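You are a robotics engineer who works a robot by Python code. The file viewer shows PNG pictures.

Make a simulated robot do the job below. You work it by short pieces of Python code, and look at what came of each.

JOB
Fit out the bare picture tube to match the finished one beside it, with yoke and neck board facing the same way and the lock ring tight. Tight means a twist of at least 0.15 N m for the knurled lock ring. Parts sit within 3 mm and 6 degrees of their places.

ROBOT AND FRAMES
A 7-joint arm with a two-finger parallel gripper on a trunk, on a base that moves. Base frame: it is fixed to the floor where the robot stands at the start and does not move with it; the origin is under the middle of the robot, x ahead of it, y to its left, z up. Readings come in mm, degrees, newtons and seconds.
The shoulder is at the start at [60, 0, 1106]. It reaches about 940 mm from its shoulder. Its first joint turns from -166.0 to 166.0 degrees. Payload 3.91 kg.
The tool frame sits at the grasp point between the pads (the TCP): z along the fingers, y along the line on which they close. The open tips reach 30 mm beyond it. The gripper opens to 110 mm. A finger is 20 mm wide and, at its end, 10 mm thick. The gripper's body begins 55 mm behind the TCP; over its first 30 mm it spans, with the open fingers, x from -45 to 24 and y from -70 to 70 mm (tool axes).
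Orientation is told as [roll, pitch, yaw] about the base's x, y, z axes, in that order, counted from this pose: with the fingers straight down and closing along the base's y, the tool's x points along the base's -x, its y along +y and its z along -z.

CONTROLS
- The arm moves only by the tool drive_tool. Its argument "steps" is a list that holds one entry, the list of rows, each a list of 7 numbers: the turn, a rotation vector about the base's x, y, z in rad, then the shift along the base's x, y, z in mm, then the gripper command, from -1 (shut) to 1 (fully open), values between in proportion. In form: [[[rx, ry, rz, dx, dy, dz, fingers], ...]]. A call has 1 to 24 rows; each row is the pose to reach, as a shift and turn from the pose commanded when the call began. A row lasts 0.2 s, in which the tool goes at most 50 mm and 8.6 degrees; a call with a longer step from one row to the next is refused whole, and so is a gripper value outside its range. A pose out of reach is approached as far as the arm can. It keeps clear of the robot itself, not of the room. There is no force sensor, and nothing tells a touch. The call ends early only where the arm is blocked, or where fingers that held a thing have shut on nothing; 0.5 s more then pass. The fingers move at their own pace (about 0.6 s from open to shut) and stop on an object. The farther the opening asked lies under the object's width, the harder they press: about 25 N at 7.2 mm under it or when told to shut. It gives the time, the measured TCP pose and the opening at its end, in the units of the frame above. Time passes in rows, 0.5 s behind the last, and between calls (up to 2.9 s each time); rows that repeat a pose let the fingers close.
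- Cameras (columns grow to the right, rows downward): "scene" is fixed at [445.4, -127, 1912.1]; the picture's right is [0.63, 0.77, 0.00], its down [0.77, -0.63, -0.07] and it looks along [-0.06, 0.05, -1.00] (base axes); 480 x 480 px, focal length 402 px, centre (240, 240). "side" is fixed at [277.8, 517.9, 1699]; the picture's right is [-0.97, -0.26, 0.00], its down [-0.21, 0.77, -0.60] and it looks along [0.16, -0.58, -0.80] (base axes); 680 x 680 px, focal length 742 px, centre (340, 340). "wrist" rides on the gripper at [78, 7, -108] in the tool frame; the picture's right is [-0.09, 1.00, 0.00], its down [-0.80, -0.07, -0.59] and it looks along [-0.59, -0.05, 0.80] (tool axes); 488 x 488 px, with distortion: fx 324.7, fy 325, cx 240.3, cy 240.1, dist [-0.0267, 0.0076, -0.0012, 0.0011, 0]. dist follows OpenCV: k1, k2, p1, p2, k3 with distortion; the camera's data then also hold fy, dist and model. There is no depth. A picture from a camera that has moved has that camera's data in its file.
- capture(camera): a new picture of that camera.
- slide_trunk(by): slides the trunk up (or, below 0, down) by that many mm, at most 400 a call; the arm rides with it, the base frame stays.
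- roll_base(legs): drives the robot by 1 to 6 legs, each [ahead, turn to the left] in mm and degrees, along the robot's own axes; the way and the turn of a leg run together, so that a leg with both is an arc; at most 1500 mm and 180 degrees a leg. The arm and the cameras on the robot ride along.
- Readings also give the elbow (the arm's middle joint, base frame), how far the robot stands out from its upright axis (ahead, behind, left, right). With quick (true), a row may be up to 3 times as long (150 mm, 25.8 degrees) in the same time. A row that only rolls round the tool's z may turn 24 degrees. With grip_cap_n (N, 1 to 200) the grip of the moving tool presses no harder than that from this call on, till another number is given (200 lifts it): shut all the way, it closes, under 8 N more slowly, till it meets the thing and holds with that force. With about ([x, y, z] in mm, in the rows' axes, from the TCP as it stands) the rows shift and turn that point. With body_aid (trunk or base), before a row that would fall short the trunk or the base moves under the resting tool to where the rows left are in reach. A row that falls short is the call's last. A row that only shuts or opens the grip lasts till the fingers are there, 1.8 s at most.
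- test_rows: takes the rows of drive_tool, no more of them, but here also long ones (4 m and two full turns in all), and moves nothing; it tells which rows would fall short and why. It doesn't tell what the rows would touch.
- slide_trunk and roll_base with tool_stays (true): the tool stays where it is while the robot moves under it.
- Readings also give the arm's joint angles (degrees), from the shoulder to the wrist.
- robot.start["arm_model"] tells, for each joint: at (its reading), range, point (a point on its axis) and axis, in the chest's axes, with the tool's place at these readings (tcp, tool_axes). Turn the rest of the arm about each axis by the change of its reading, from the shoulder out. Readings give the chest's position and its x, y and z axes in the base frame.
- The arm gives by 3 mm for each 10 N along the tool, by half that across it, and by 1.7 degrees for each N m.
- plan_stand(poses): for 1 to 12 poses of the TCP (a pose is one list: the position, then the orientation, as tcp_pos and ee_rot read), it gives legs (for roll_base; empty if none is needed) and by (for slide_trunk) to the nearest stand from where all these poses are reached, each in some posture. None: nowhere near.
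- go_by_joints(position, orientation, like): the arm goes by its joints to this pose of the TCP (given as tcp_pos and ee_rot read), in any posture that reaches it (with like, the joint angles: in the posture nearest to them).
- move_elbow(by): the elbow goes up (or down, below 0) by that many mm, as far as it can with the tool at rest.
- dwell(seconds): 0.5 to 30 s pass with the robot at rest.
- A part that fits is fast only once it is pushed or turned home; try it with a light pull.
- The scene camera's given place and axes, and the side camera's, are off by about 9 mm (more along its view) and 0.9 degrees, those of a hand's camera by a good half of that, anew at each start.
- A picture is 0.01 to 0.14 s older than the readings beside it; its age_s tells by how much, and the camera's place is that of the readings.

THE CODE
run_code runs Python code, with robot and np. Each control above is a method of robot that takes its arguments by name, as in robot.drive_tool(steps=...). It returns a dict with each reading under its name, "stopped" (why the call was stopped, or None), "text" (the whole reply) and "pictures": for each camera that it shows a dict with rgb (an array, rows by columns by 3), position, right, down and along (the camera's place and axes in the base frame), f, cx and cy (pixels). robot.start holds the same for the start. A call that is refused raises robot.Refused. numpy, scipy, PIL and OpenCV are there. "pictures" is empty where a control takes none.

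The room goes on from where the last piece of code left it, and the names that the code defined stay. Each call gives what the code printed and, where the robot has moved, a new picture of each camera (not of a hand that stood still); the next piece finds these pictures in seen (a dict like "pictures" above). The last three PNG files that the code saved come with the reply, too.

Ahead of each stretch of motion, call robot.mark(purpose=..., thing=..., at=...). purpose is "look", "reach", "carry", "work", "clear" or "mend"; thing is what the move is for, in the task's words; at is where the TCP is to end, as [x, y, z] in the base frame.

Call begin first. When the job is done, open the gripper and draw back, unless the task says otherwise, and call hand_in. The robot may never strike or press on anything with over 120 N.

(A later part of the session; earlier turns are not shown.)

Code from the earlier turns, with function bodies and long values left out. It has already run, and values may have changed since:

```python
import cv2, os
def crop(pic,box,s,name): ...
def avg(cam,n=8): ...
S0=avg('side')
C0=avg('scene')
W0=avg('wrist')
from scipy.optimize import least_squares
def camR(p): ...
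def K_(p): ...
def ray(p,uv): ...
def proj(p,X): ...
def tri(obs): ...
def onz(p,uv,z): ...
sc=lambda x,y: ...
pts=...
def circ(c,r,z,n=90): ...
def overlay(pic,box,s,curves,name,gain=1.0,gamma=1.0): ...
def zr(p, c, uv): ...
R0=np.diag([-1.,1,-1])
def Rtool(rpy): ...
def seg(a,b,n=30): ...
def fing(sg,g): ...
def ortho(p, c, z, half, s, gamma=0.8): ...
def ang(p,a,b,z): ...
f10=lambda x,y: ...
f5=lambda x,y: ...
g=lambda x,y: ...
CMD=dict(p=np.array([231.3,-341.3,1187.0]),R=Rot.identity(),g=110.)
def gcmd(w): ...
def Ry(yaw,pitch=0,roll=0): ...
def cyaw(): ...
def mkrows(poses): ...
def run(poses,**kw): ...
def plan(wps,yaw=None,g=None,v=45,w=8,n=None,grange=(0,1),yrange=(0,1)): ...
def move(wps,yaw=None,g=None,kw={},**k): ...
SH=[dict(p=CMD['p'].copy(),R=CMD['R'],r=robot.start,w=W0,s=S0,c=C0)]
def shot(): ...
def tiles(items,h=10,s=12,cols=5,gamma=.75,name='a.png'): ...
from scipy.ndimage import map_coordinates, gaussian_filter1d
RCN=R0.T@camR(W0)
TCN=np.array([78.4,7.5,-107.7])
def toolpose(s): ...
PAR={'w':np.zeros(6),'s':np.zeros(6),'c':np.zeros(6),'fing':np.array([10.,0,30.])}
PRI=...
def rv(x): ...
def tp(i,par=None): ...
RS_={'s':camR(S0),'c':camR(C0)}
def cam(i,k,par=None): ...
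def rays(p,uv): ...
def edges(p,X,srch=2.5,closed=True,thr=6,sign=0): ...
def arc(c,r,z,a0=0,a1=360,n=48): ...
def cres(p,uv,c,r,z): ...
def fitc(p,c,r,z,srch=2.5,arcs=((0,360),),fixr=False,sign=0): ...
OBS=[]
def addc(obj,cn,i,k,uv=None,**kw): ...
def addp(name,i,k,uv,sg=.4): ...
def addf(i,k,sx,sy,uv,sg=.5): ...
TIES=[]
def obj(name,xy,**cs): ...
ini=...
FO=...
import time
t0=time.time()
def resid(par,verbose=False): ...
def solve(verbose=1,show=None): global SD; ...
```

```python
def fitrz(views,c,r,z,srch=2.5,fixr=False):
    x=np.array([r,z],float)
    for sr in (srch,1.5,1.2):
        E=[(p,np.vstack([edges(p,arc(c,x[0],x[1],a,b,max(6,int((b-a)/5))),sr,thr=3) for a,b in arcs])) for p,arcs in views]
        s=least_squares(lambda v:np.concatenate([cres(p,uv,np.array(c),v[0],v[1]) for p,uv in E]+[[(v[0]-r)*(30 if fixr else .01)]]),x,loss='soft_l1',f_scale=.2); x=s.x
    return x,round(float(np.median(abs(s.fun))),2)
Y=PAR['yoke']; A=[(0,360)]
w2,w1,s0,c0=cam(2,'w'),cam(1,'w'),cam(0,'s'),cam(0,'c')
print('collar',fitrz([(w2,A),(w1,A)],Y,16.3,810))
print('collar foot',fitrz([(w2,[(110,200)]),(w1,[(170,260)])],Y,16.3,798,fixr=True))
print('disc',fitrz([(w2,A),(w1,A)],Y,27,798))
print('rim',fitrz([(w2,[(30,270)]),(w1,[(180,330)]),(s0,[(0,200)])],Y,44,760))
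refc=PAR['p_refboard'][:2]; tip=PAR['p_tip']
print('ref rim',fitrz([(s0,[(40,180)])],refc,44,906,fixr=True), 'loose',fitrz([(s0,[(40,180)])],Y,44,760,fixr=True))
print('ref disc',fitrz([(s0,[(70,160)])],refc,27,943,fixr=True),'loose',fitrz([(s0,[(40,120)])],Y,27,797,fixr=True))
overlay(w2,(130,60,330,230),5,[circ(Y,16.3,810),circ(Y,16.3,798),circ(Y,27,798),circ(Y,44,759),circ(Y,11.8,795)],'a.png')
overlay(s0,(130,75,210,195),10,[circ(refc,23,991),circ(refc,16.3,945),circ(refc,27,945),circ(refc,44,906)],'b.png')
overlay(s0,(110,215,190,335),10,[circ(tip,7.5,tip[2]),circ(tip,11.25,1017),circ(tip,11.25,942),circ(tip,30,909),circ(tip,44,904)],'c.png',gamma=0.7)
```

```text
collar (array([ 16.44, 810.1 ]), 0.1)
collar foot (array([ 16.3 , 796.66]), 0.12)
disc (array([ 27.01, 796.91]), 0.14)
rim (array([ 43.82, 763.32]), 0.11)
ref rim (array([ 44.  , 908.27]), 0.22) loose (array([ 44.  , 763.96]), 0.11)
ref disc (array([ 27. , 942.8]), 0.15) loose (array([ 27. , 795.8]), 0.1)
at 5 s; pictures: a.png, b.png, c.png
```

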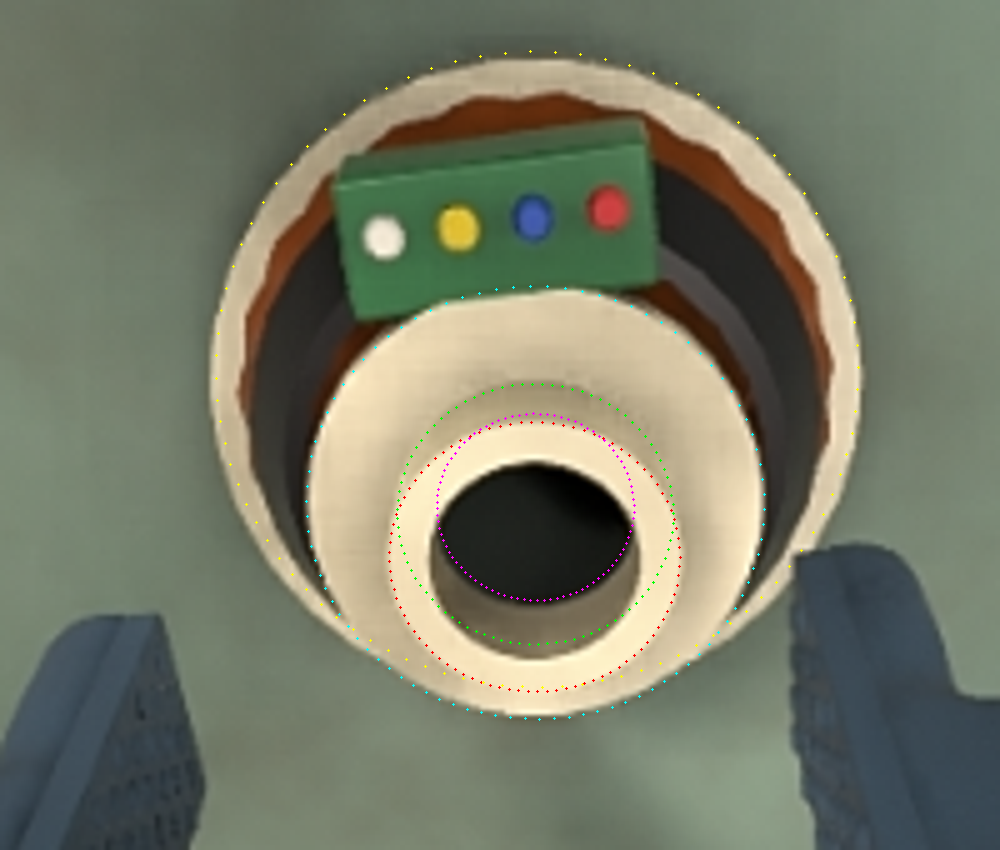

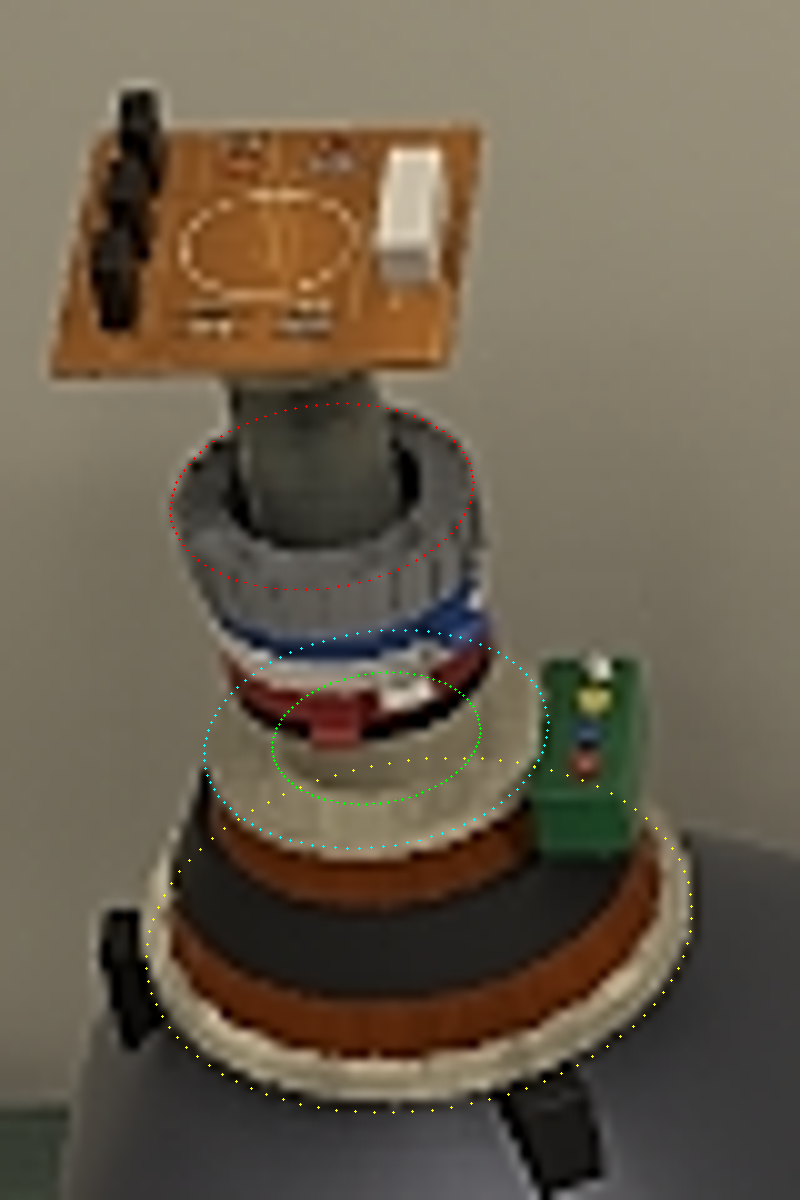

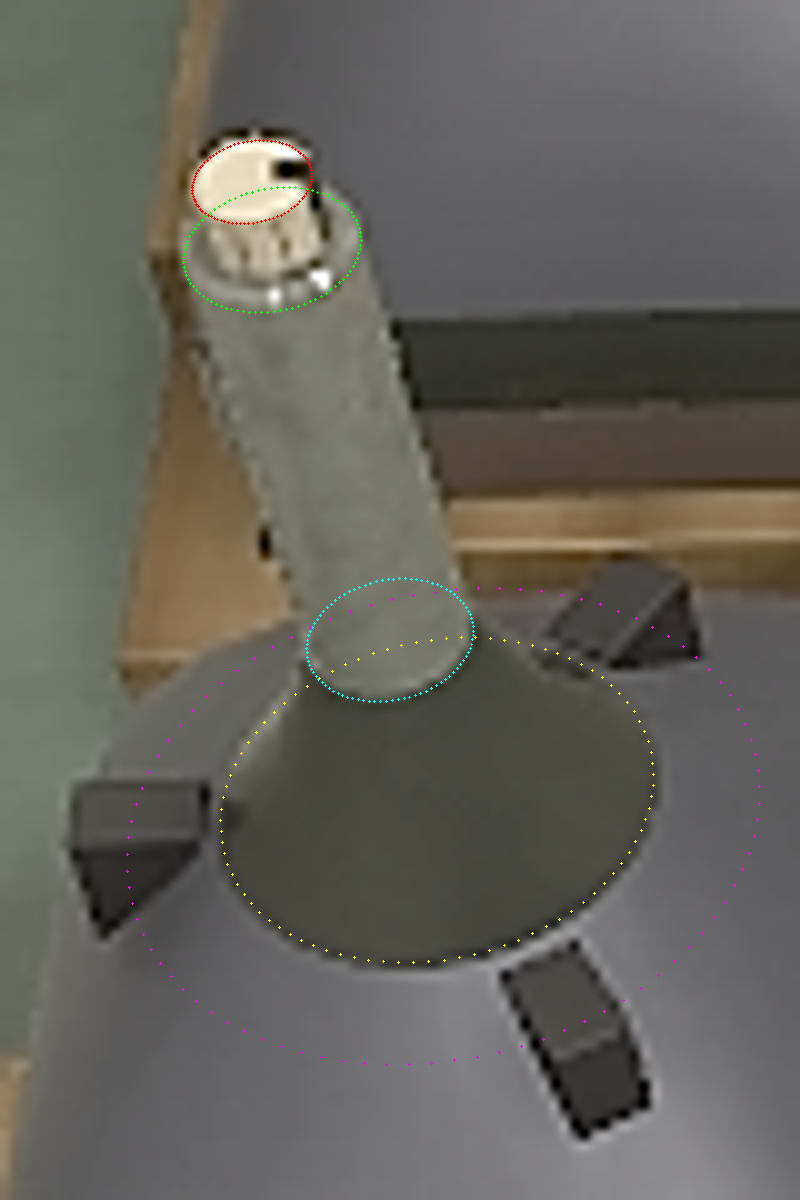

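```python
for i in range(3): print(tp(i)[0]-SH[i]['p'])
def off(i=-1): return tp(i)[0]-SH[i]['p']
def grip_at(p,yaw,g=0,v=25,via=[],**kw):
    ps,y1=plan(via+[p],yaw,None,v=v); ps+=[(ps[-1][0],ps[-1][1],ps[-1][2]),(ps[-1][0],ps[-1][1],g)]
    r=run(ps,**kw); CMD['yaw']=y1; return r
tgt=np.r_[PAR['yoke'],832.7]-off()
robot.mark(purpose='reach',thing='yoke',at=tgt.tolist())
grip_at(tgt,-26.4); shot(); print(off())
```

```text
[-0.01  1.31  0.1 ]
[ 0.05  0.62 -1.26]
[ 0.24  1.52 -0.92]
t 6.5 cmd [435.12  -2.62 833.62] meas-cmd [-1.12  2.92 -1.02] rot [0.1, 0.0, -26.7] gap 32.5 stopped None 
  j [-26.3, 44.5, -30.2, 129.6, 65.3, 22.9, -33.1] chest [0.8, -0.2, 1106.3]
shot 3
[-1.83  2.57 -0.9 ]
at 7 s; pictures: scene, wrist, side
```

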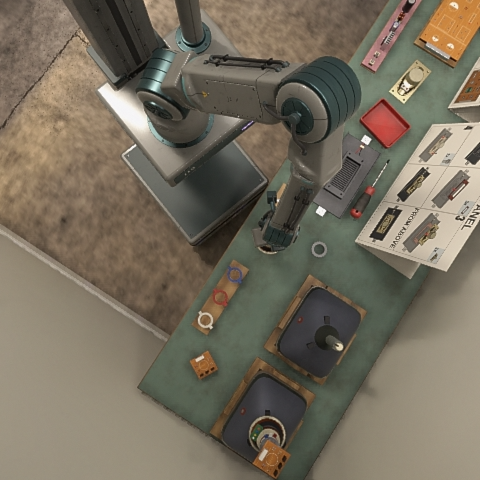

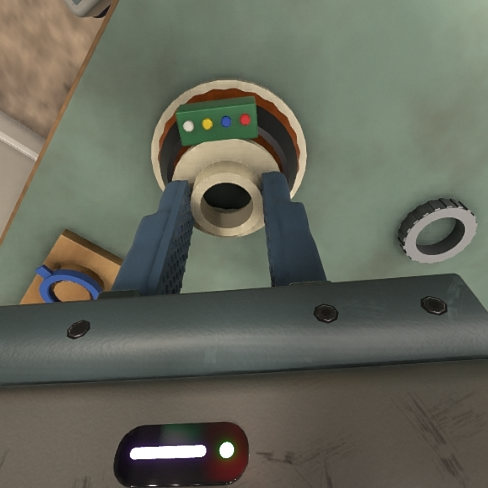

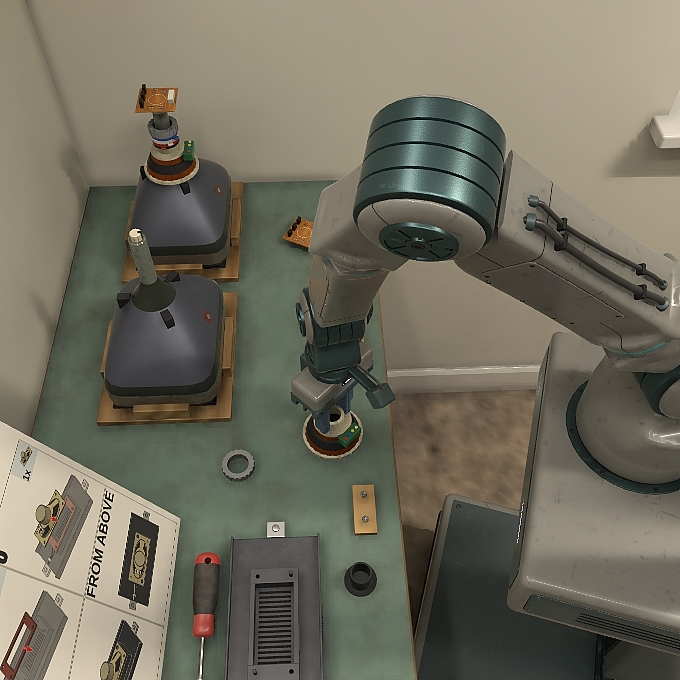

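```python
w3=cam(3,'w')
print('lock',fitc(w3,PAR['lock'],15,PAR['lock.bore'][1],srch=4,sign=1)[0],PAR['lock'])
def fit3(p,c,r,z,srch=3,arcs=((0,360),),sign=0):
    x,uv,sd=fitc(p,c,r,z,srch,arcs,sign=sign); o=p['position']; X=np.r_[x[:2],z]
    return X,x[2],o+(X-o)*r/x[2],sd
def inhand(i,X):
    t,R=tp(i); return R.T@(X-t)
X,rr,X2,sd=fit3(w3,PAR['yoke'],11.87,810.2,sign=1); print(X,rr,X2,sd,inhand(3,X))
X,rr,X2,sd=fit3(w3,PAR['yoke'],43.82,763.3,arcs=[(50,250)]); print(X,rr,X2,sd,inhand(3,X))
overlay(w3,(130,70,330,250),5,[circ(Y,16.44,810.1),circ(Y,11.87,810.1),circ(Y,27,796.9),circ(Y,43.8,763.3)],'a.png')
def pcam(p,yaw):
    q=dict(W0); R=Ry(yaw).as_matrix()@R0; d=PAR['w']; q['position']=np.array(p)+R@(TCN+d[:3]); q['right'],q['down'],q['along']=(R@rv(d[3:])@RCN).T; return q
for p,yw in [([600,-10,1120],5),([630,-10,1125],10),([660,-10,1125],17),([640,-40,1125],17),([680,0,1125],17),([640,-70,1125],17),([650,-65,1125],17),([713,-63,1125],17.9)]:
    print(p,yw,proj(pcam(p,yw),[tip,np.r_[tip[:2],942]]).ravel())
```

```text
lock [547.33  88.53  15.1 ] [547.71  88.14]
[434.82  -0.9  810.2 ] 11.955750653642555 [434.39  -0.58 811.11] 0.1326862586669126 [-1.75 -0.09 22.53]
[434.59  -0.96 763.3 ] 43.946668999150646 [434.42  -0.83 763.8 ] 0.1896381320864211 [-1.55 -0.3  69.43]
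[600, -10, 1120] 5 [170.69 281.66 184.9  223.44]
[630, -10, 1125] 10 [156.4  244.67 174.49 191.43]
[660, -10, 1125] 17 [143.63 203.06 166.08 155.63]
[640, -40, 1125] 17 [183.12 232.34 195.73 180.62]
[680, 0, 1125] 17 [129.29 175.14 156.24 132.45]
[640, -70, 1125] 17 [222.21 238.58 226.11 186.02]
[650, -65, 1125] 17 [217.78 226.94 222.77 175.92]
[713, -63, 1125] 17.9 [230.1  145.75 232.65 108.72]
at 7 s; pictures: a.png
```

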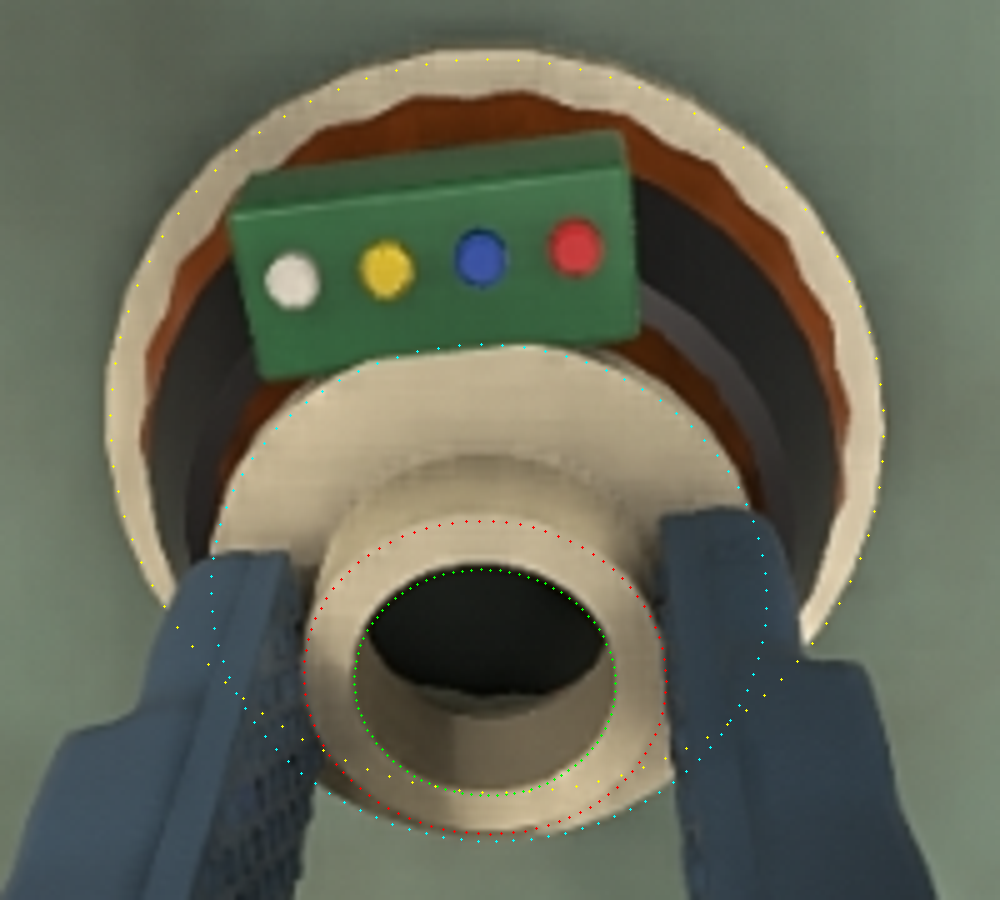

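```python
addc('lock','bore',3,'w',sign=1)
robot.mark(purpose='carry',thing='yoke',at=[712,-63,979])
move([[440,-4,900],[520,-40,1070],[628,-72,1122]],yaw=17.9,v=40); shot(); print(off())
overlay(cam(-1,'w'),(130,70,330,290),5,[circ(tip,7.5,tip[2])],'a.png')
```

```text
lock bore 3 w [547.34  88.53  15.1 ] 48 0.14
t 9.5 cmd [ 628.  -72. 1122.] meas-cmd [ 0.3  1.9 -0.1] rot [0.2, 0.0, 17.8] gap 32.5 stopped None 
  j [-20.9, 38.5, -46.2, 78.5, 27.9, 74.7, -44.2] chest [1.1, -0.2, 1107.0]
shot 4
[ 0.67  3.02 -0.63]
at 10 s; pictures: scene, wrist, side, a.png
```

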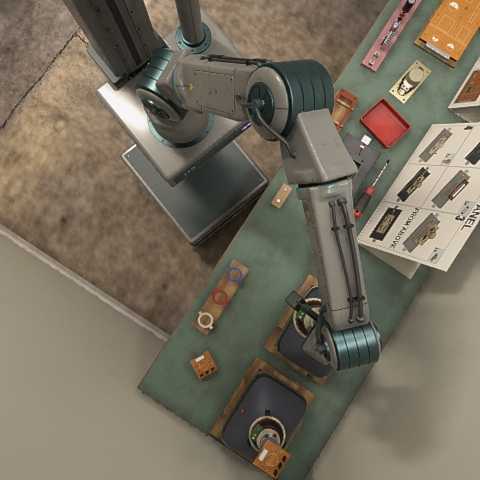

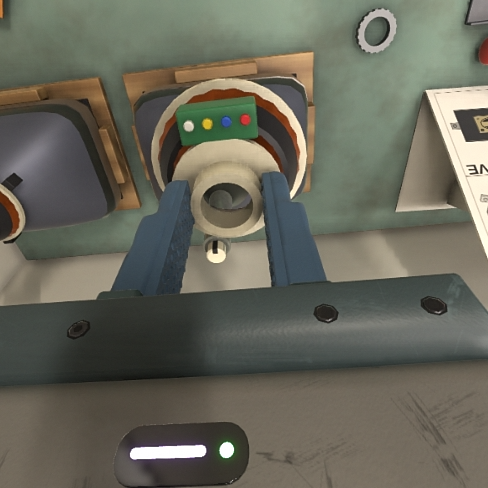

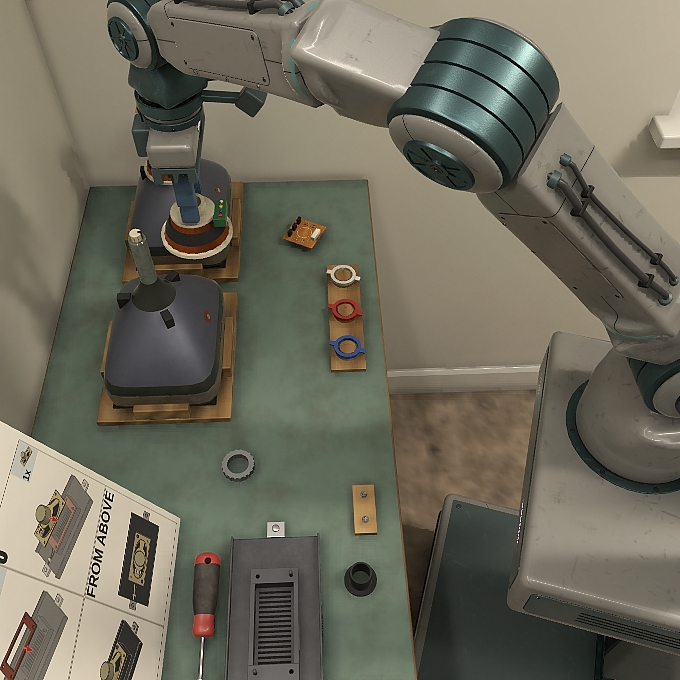

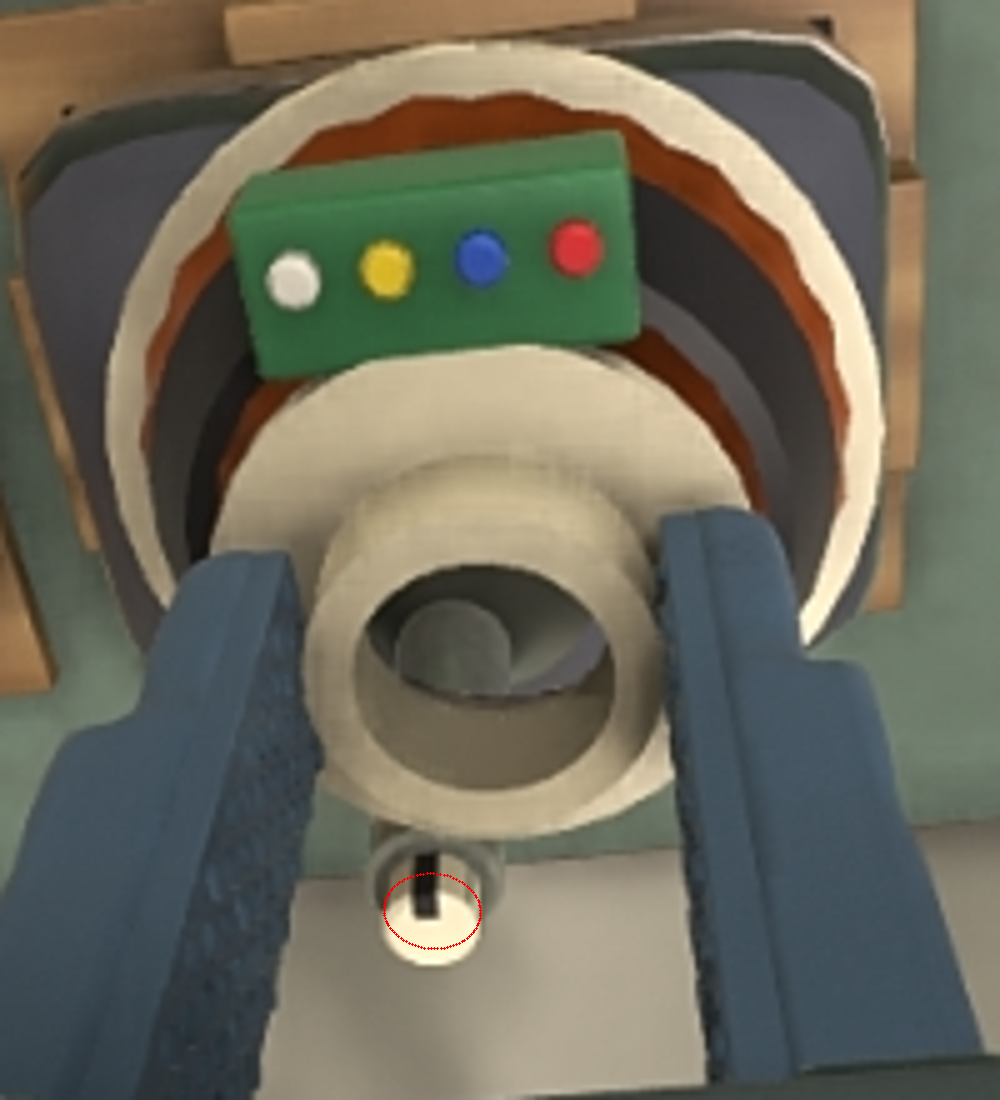

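```python
obj('neck',tip[:2],top=(7.5,1031))
OBS[:]=[o for o in OBS if not(o[0]=='p' and o[3]=='p_tip')]; PAR.pop('p_tip')
addc('neck','top',4,'w',(130+432/5,70+927/5),arcs=[(-130,160)],sign=-1)
addc('neck','top',0,'s',pts['tip'][0],arcs=[(-120,150)],sign=-1,srch=1.5)
addc('lock','bore',4,'w',sign=1,srch=3)
s4=cam(4,'s'); w4=cam(4,'w')
for n,b in [('dw',(294,280)),('dr',(577,248))]:
    t,R=tp(4); X=t+R@inhand(3,PAR[n]); print(proj(s4,X),proj(w4,X),(130+b[0]/5,70+b[1]/5))
cor=[(w4,(122.5,74)),(s0,(237.8,292.4)),(c0,sc(375,790)),(w4,(314,52)),(s0,(231.2,418.6)),(c0,sc(560,497)),(w4,(99.5,77.5)),(s0,(238.8,278.6)),(c0,sc(351,828)),(w4,(216.4,255.4)),(s0,pts['tip'][0]),(c0,pts['tip'][1]),(s4,(221.5,203)),(s4,(220,214))]
tiles(cor,h=12,s=10,cols=3,name='a.png')
overlay(s4,(110,150,250,300),7,[],'b.png')
```

```text
neck top 4 w [715.51 -62.82   7.44] 36 0.19
neck top 0 s [712.76 -61.75   7.53] 36 0.18
lock bore 4 w [549.68  89.3   15.11] 48 0.1
[[219.05 200.89]] [[189.3  127.91]] (188.8, 126.0)
[[217.97 214.75]] [[245.36 121.46]] (245.4, 119.6)
at 10 s; pictures: a.png, b.png
```

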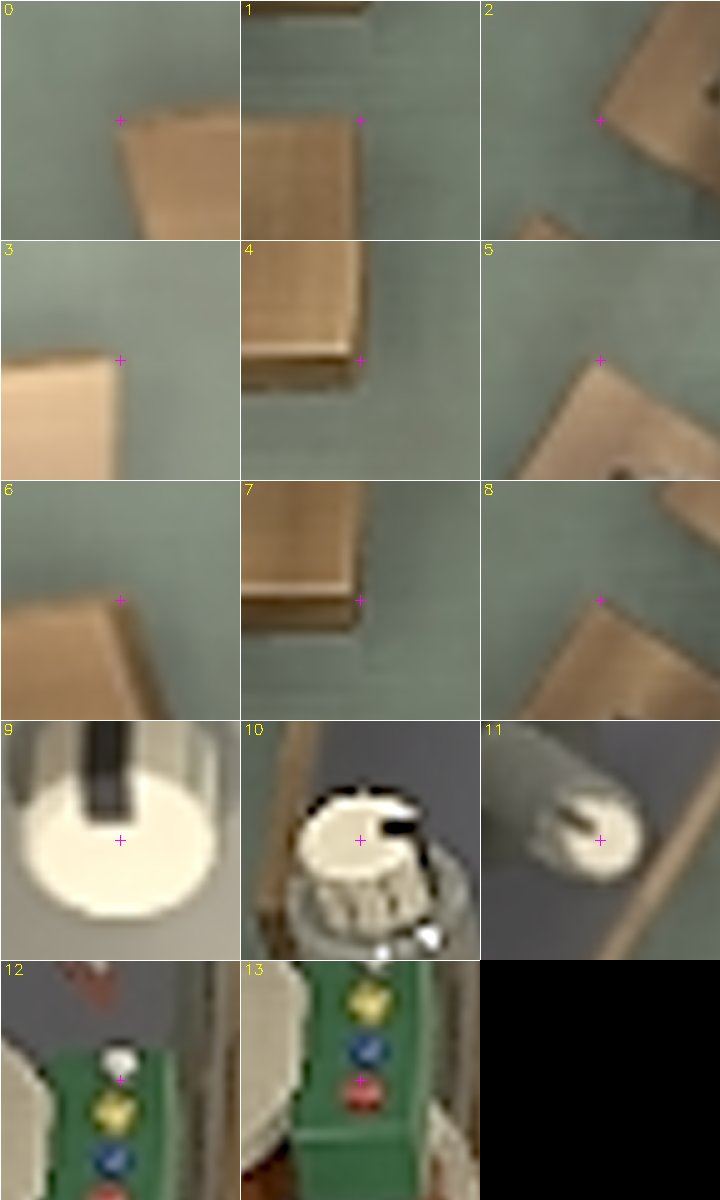

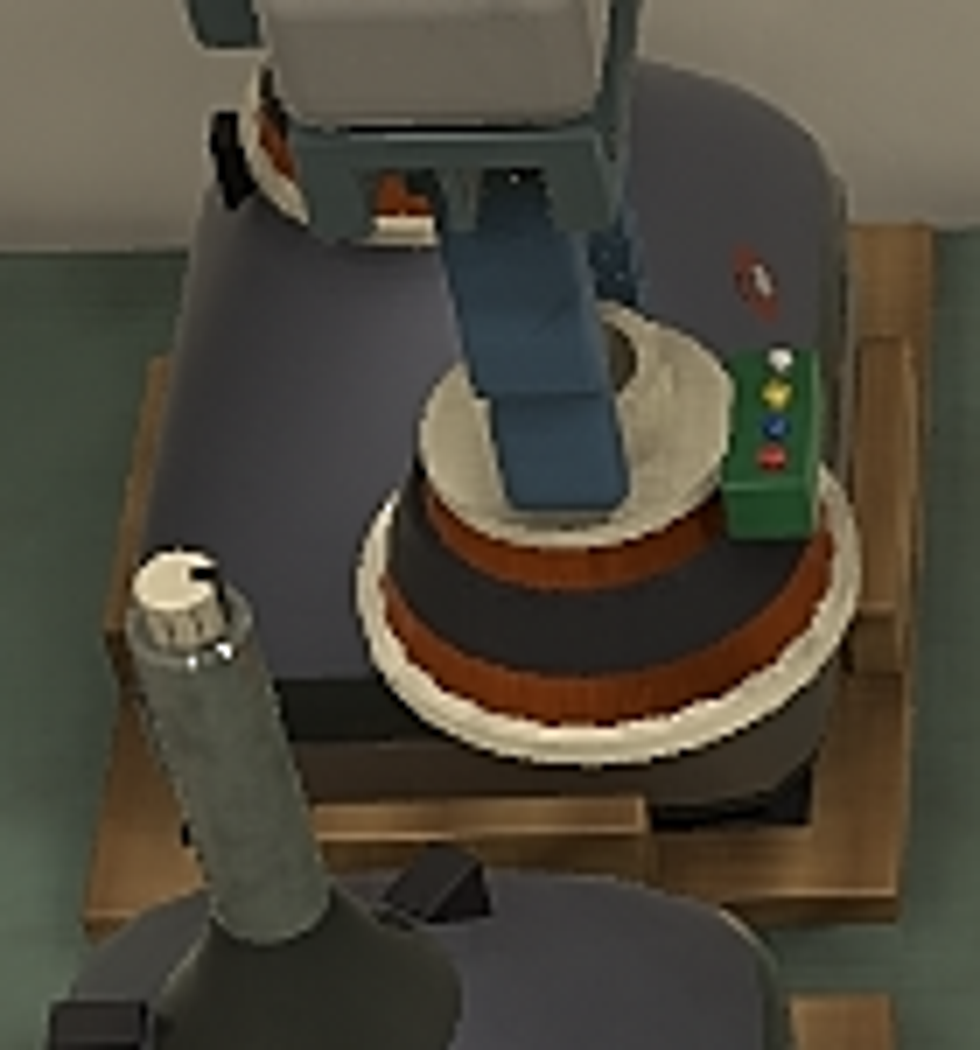

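```python
def addt(name,i,k,uv,sg=.3): OBS.append(('t',i%len(SH),k,name,np.array(uv,float),sg))
PAR['tdw']=inhand(3,PAR['dw']); PAR['tdr']=inhand(3,PAR['dr'])
addt('tdw',4,'w',(188.8,126.2)); addt('tdr',4,'w',(245.4,119.8)); addt('tdw',4,'s',(221.5,201.1)); addt('tdr',4,'s',(220.2,215.3))
TIES.append(lambda p:np.array([(tp(3,p)[0]+tp(3,p)[1]@p['t'+n])[2]-p[n][2] for n in('dw','dr')])/.3)
addp('b1',4,'w',(122.3,74.2),.6);addp('b1',0,'s',(237.5,292.2));addp('b1',0,'c',(263.7,347.5))
addp('b2',4,'w',(313.8,51.7),.6);addp('b2',0,'s',(230.5,418.2));addp('b2',0,'c',(309.7,274.1))
addp('b3',4,'w',(98.2,77.3),.6);addp('b3',0,'s',(238.1,278.2));addp('b3',0,'c',(257.6,357))
addc('neck','top',0,'c',(339.6,346.9),arcs=[(-120,150)],sign=-1,srch=1.2)
solve()
```

```text
neck top 0 c [713.31 -62.28   7.64] 36 0.08
('c', 0, 'c', 'yoke') bore [-0.43  0.11]
('c', 0, 'c', 'red') bore [-0.46  0.23]
('c', 0, 'w', 'red') bore [0.34 0.16]
('c', 0, 'c', 'blue') bore [-0.41  0.25]
cost 63.89190757873414
w [-5.26  5.95  2.46 -0.05 -0.13  0.66] +- [0.44 0.22 0.75 0.07 0.08 0.07]
s [ 4.89  6.73  6.57 -0.2   0.26  0.51] +- [2.05 1.81 1.61 0.1  0.1  0.09]
c [ 0.97 -3.51  1.74  0.42 -0.11  0.19] +- [3.03 2.15 1.54 0.11 0.16 0.09]
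fing [ 9.5   0.21 29.98] +- [0.13 0.25 0.4 ]
yoke [435.39  -0.73] +- [0.39 0.31]
yoke.bore [ 11.83 810.09] +- [0.11 0.84]
lock [548.18  88.89] +- [0.47 0.37]
lock.bore [ 15.12 768.43] +- [0.1  0.94]
white [ 498.78 -287.03] +- [0.63 0.42]
red [ 475.22 -215.69] +- [0.54 0.39]
blue [ 452.08 -144.28] +- [0.47 0.36]
white.bore [ 15.48 778.91] +- [0.17 0.88]
red.bore [ 15.49 778.89] +- [0.15 0.88]
blue.bore [ 15.48 778.9 ] +- [0.16 0.89]
shot0 [ 0.14  0.05  0.04 -0.   -0.02 -0.02] +- [0.28 0.29 0.29 0.04 0.04 0.04]
shot1 [-0.19 -0.46  0.28 -0.02 -0.   -0.03] +- [0.22 0.22 0.25 0.04 0.04 0.04]
shot2 [ 0.19  0.57 -0.1   0.02  0.01  0.02] +- [0.23 0.22 0.25 0.05 0.05 0.04]
p_board [ 592.12 -368.37  774.38] +- [1.01 0.84 1.54]
p_refboard [ 800.9  -324.26 1036.27] +- [1.09 1.24 1.65]
p_anode [649.37 -85.1  855.86] +- [0.9  1.02 1.83]
p_refanode [ 734.47 -345.19  857.2 ] +- [1.15 1.43 2.06]
p_screw1 [366.32  87.39 772.41] +- [0.65 0.93 2.17]
p_screw2 [354.84 122.11 773.95] +- [0.65 0.9  2.19]
p_sleeve_top [341.59 198.61 786.04] +- [0.67 0.83 2.22]
dw [399.33   3.57 799.51] +- [0.42 0.38 0.95]
dr [409.92  24.98 798.87] +- [0.42 0.37 0.95]
gap0 [110.29] +- [0.29]
gap1 [87.73] +- [0.36]
gap2 [57.54] +- [0.37]
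neck [715.38 -62.92] +- [0.59 0.37]
neck.top [   7.51 1030.03] +- [0.16 0.86]
tdw [ 32.72 -12.31  32.98] +- [0.39 0.2  0.91]
tdr [32.69 11.67 33.69] +- [0.38 0.16 0.89]
shot3 [ 0.2  -0.06 -0.1   0.01 -0.02 -0.01] +- [0.34 0.27 0.33 0.07 0.07 0.07]
shot4 [-0.47 -0.22 -0.3  -0.04  0.05  0.07] +- [0.33 0.34 0.35 0.05 0.06 0.06]
b1 [ 659.75 -209.46  768.88] +- [0.91 1.03 2.07]
b2 [584.65  21.94 768.44] +- [0.66 0.61 1.51]
b3 [ 669.79 -239.77  768.27] +- [0.96 1.13 2.16]
at 10 s; pictures: none, as the robot has not moved
```

```python
X,rr,X2,sd=fit3(cam(4,'w'),(tp(4)[0]+tp(4)[1]@[-1.7,0,22.5]),11.9,tp(4)[0][2]-22.5,sign=1); H=inhand(4,X); print(H,rr)
def over(H,yaw,z):
    return np.r_[PAR['neck']-(Ry(yaw).as_matrix()@R0@H)[:2],z]
T=over(H,18,1064)-np.array([0.2,2.3,-.8])
move([T+[-18,-2,58],T+[0,0,35],T],yaw=18,v=25); shot(); print(off())
def err(H,i=-1):
    t,R=tp(i); X=t+R@H; print('part at',X,'off axis',X[:2]-PAR['neck']); return X[:2]-PAR['neck']
err(H+[0,0,14])
overlay(cam(-1,'s'),(70,150,210,320),6,[circ(PAR['neck'],11.25,942),circ(PAR['neck'],43.8,tp(-1)[0][2]-69.4),circ(PAR['neck'],27,tp(-1)[0][2]-35.8)],'a.png')
```

```text
[-1.68 -0.06 22.5 ] 11.98876362515055
t 11.7 cmd [ 713.56  -65.68 1064.8 ] meas-cmd [ 0.64  2.08 -1.6 ] rot [0.2, 0.0, 17.8] gap 32.5 stopped None 
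  j [-12.9, 54.3, -42.2, 57.4, 34.0, 79.0, -40.2] chest [1.7, -0.5, 1108.4]
shot 5
[ 0.28  1.84 -1.37]
part at [ 715.46  -63.31 1026.94] off axis [ 0.08 -0.4 ]
at 12 s; pictures: scene, wrist, side, a.png
```

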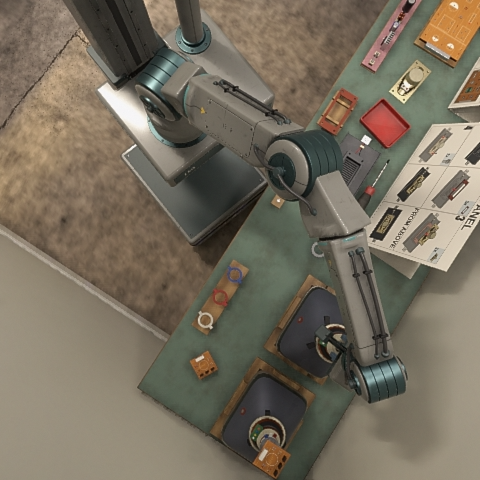

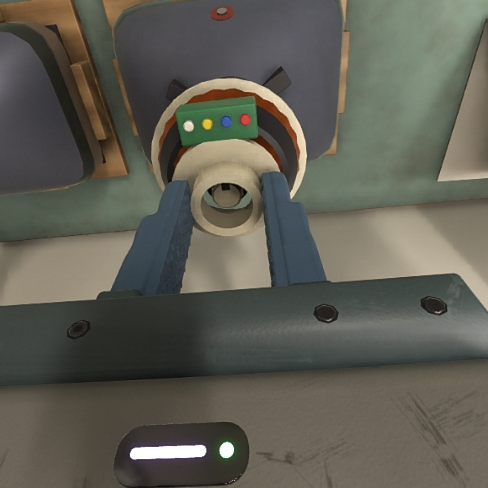

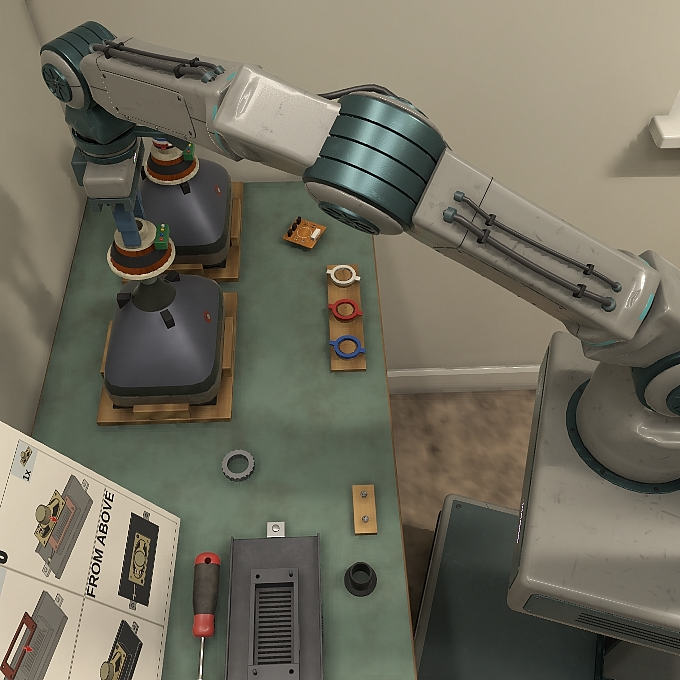

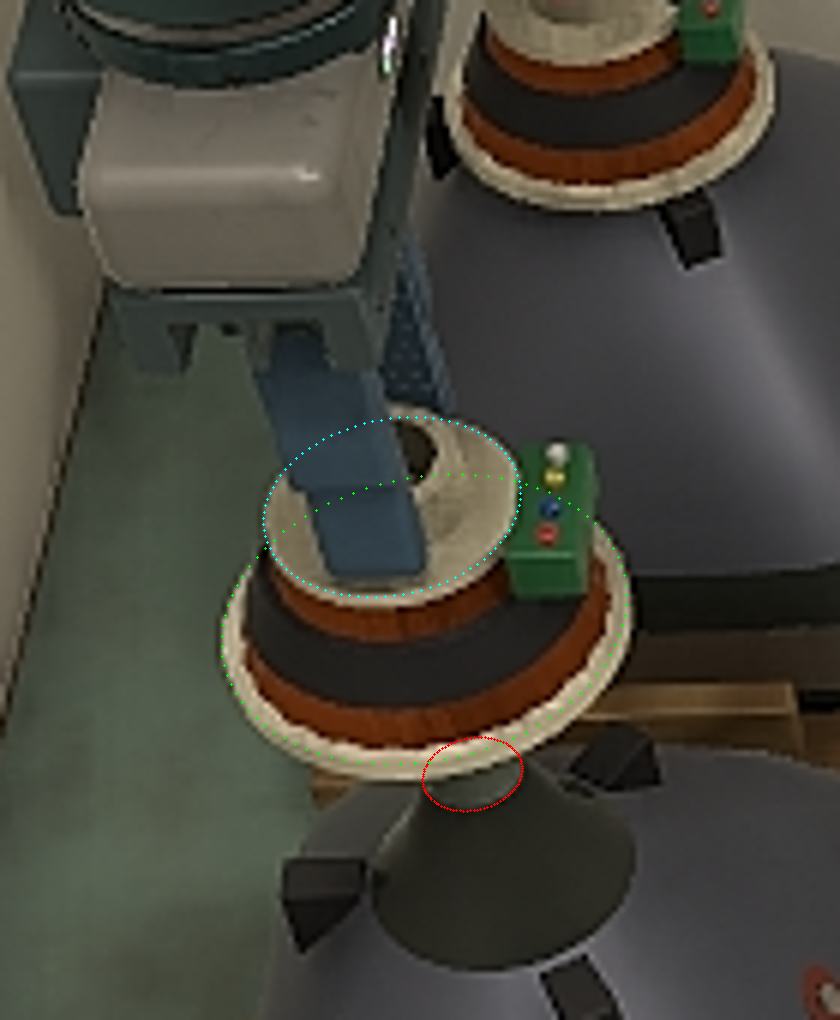

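```python
N=PAR['neck']
print(fitc(cam(5,'w'),N,7.5,1030,arcs=[(-100,130)])[::2])
overlay(cam(5,'w'),(180,160,280,250),10,[circ(N,7.5,1030),circ(N,11.9,tp(5)[0][2]-22.5)],'a.png',gamma=.7)
```

```text
(array([715.7 , -63.19,   7.73]), np.float64(0.20749386161636335))
at 12 s; pictures: a.png
```

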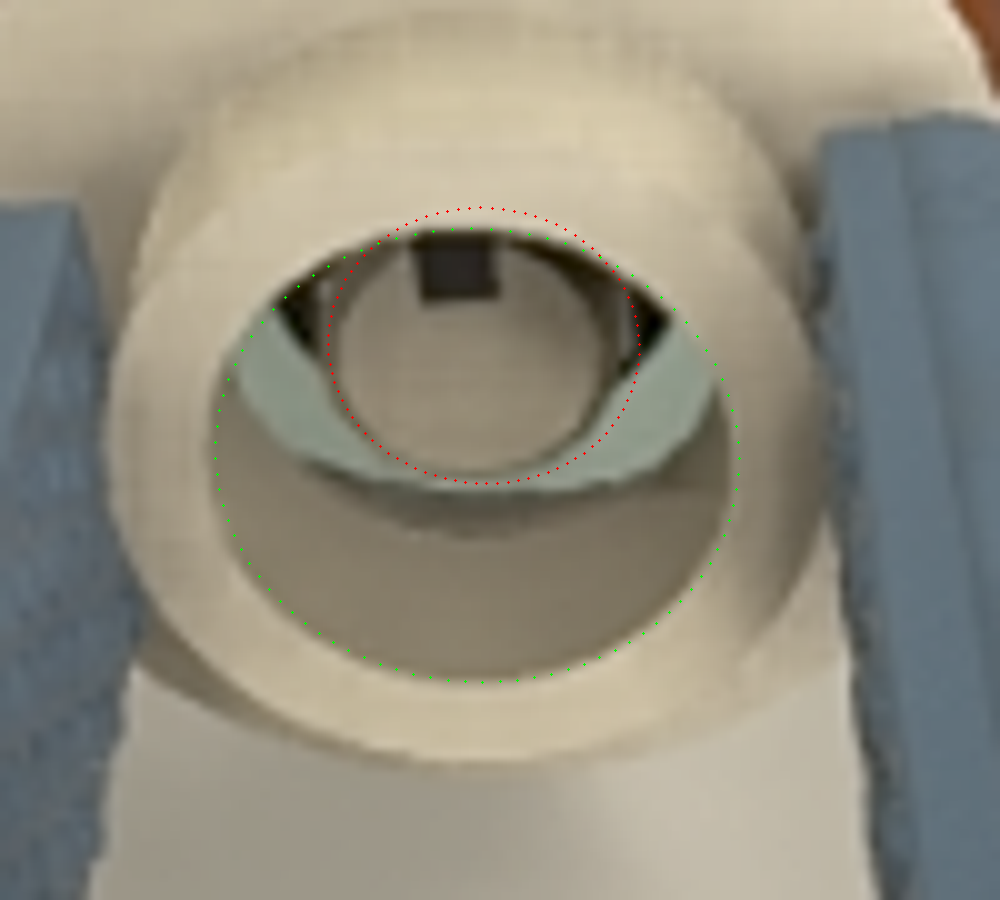

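```python
move([CMD['p']+[0,.1,-40]],v=7); shot(); print(off()); err(H)
print(fitc(cam(-1,'w'),N,7.5,1030,arcs=[(-100,130)])[::2])
overlay(cam(-1,'w'),(170,150,290,290),8,[circ(N,7.5,1030),circ(N,11.9,tp(-1)[0][2]-22.5),circ(N,11.25,1018)],'a.png',gamma=.7)
```

```text
t 13.7 cmd [ 713.56  -65.58 1024.8 ] meas-cmd [ 0.84 -0.22 -1.  ] rot [0.2, 0.0, 17.8] gap 32.5 stopped None 
  j [-13.0, 56.2, -40.8, 60.4, 34.5, 74.4, -41.0] chest [1.8, -0.7, 1108.4]
shot 6
[0.22 0.3  0.63]
part at [ 715.38  -64.71 1002.94] off axis [ 0.01 -1.8 ]
(array([715.94, -63.47,   7.21]), np.float64(0.2934609272466659))
at 14 s; pictures: scene, wrist, side, a.png
```

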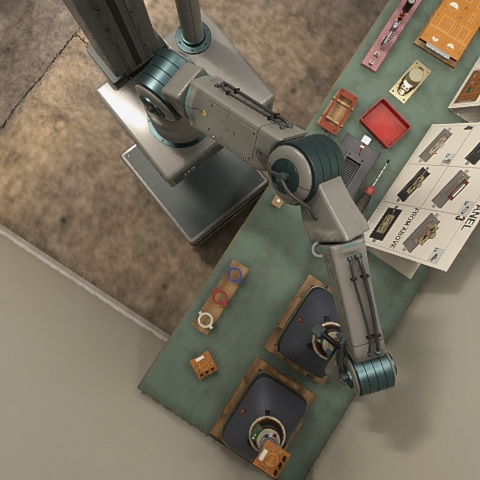

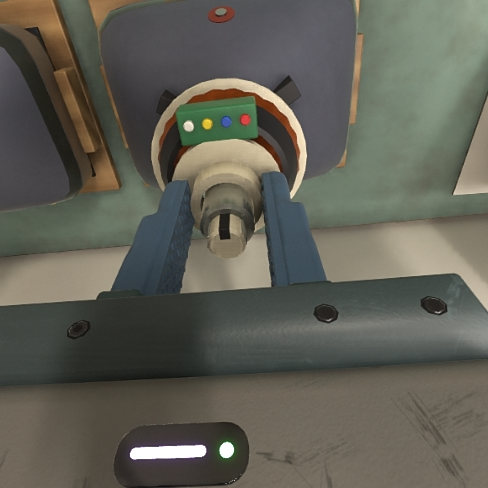

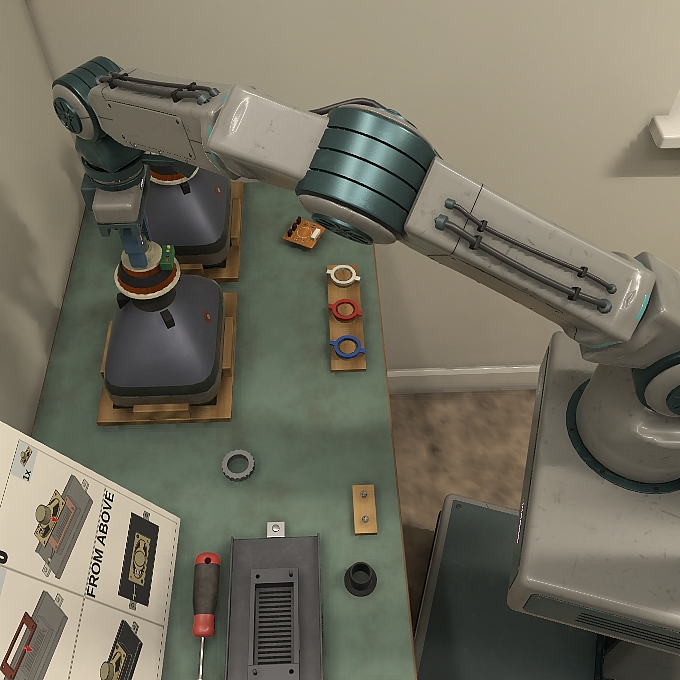

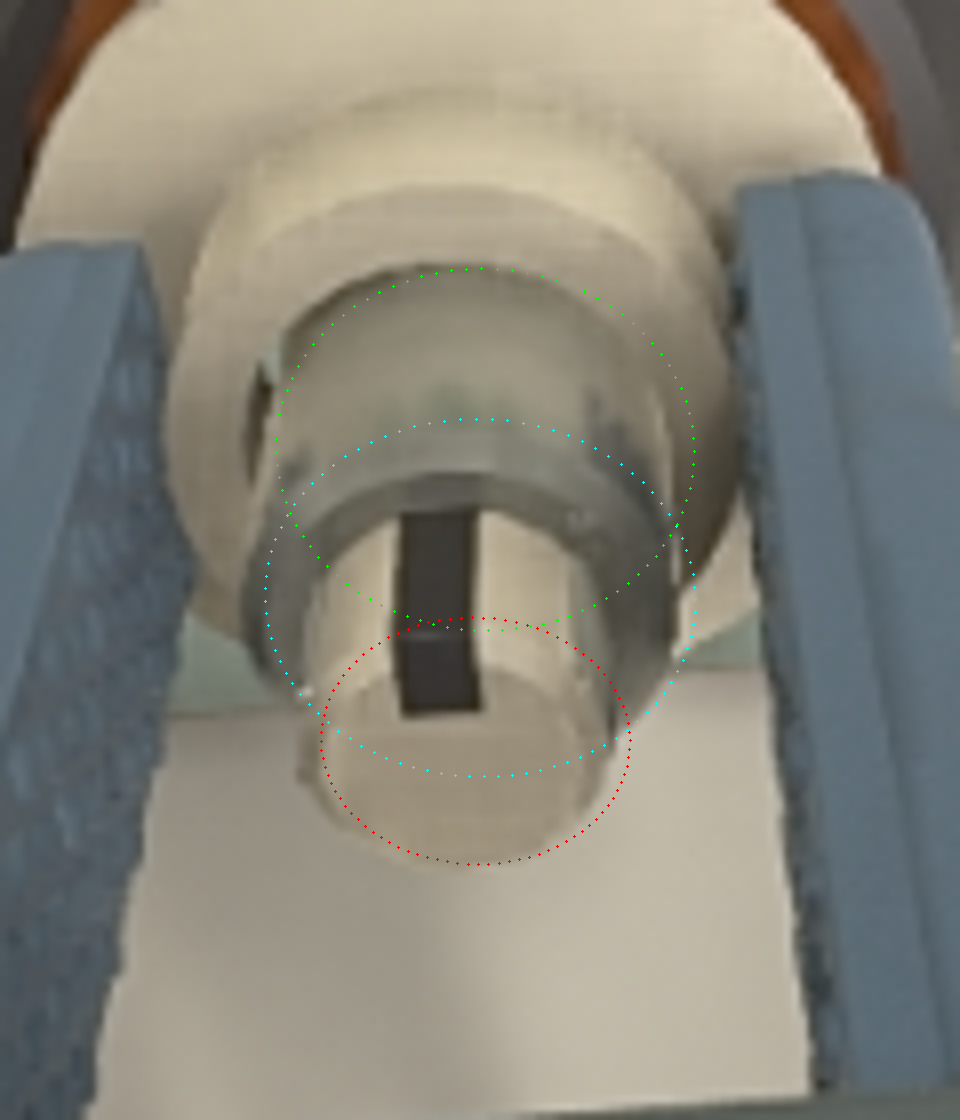

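```python
def shift(a,b,box):
    A_,B_=[np.asarray(q['rgb'])[box[1]:box[3],box[0]:box[2]].mean(2).astype(np.float32) for q in (a,b)]
    M=np.eye(2,3,dtype=np.float32); cc,M=cv2.findTransformECC(A_,B_,M,cv2.MOTION_TRANSLATION,(3,100,1e-6),None,3); return M[:,2],round(cc,3)
print(shift(S0,SH[6]['s'],(198,306,218,326)),shift(S0,SH[6]['s'],(100,380,225,420)))
move([[713.6,-64.8,1005],[713.6,-64.8,978.5]],v=9); shot(); print(off()); err(H)
print(shift(S0,SH[-1]['s'],(198,306,218,326)),shift(SH[4]['w'],SH[-1]['w'],(180,110,255,135)))
s7=cam(-1,'s'); s0=cam(0,'s'); refc=PAR['p_refboard'][:2]
print('ref rim',fitrz([(s0,[(40,180)])],refc,44,908,fixr=True), 'new',fitrz([(s7,[(40,180)])],N,44,908,fixr=True))
print('ref disc',fitrz([(s0,[(70,160)])],refc,27,943,fixr=True),'new',fitrz([(s7,[(70,160)])],N,27,943,fixr=True))
overlay(s7,(100,230,200,340),8,[circ(N,44,908.5),circ(N,27,943.5)],'a.png',gamma=.7)
overlay(s0,(120,100,220,210),8,[circ(refc,44,908.5),circ(refc,27,943.5)],'b.png',gamma=.7)
```

```text
(array([ 0.05, -0.03], dtype=float32), 0.978) (array([-0.15,  0.03], dtype=float32), 0.986)
t 15.7 cmd [713.6 -64.8 978.5] meas-cmd [0.1 0.  3.8] rot [0.2, -0.1, 17.8] gap 32.5 stopped None 
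  j [-12.9, 58.4, -39.1, 62.9, 35.2, 69.6, -41.8] chest [1.3, -0.6, 1108.6]
shot 7
[1.58 1.91 3.72]
part at [716.81 -62.32 959.73] off axis [1.44 0.59]
(array([ 0.05, -0.03], dtype=float32), 0.98) (array([-0.14,  0.1 ], dtype=float32), 0.989)
ref rim (array([ 44.  , 908.16]), 0.29) new (array([ 44.  , 908.36]), 0.13)
ref disc (array([ 27.  , 942.89]), 0.16) new (array([ 27.  , 943.18]), 0.12)
at 16 s; pictures: scene, wrist, side, a.png, b.png
```

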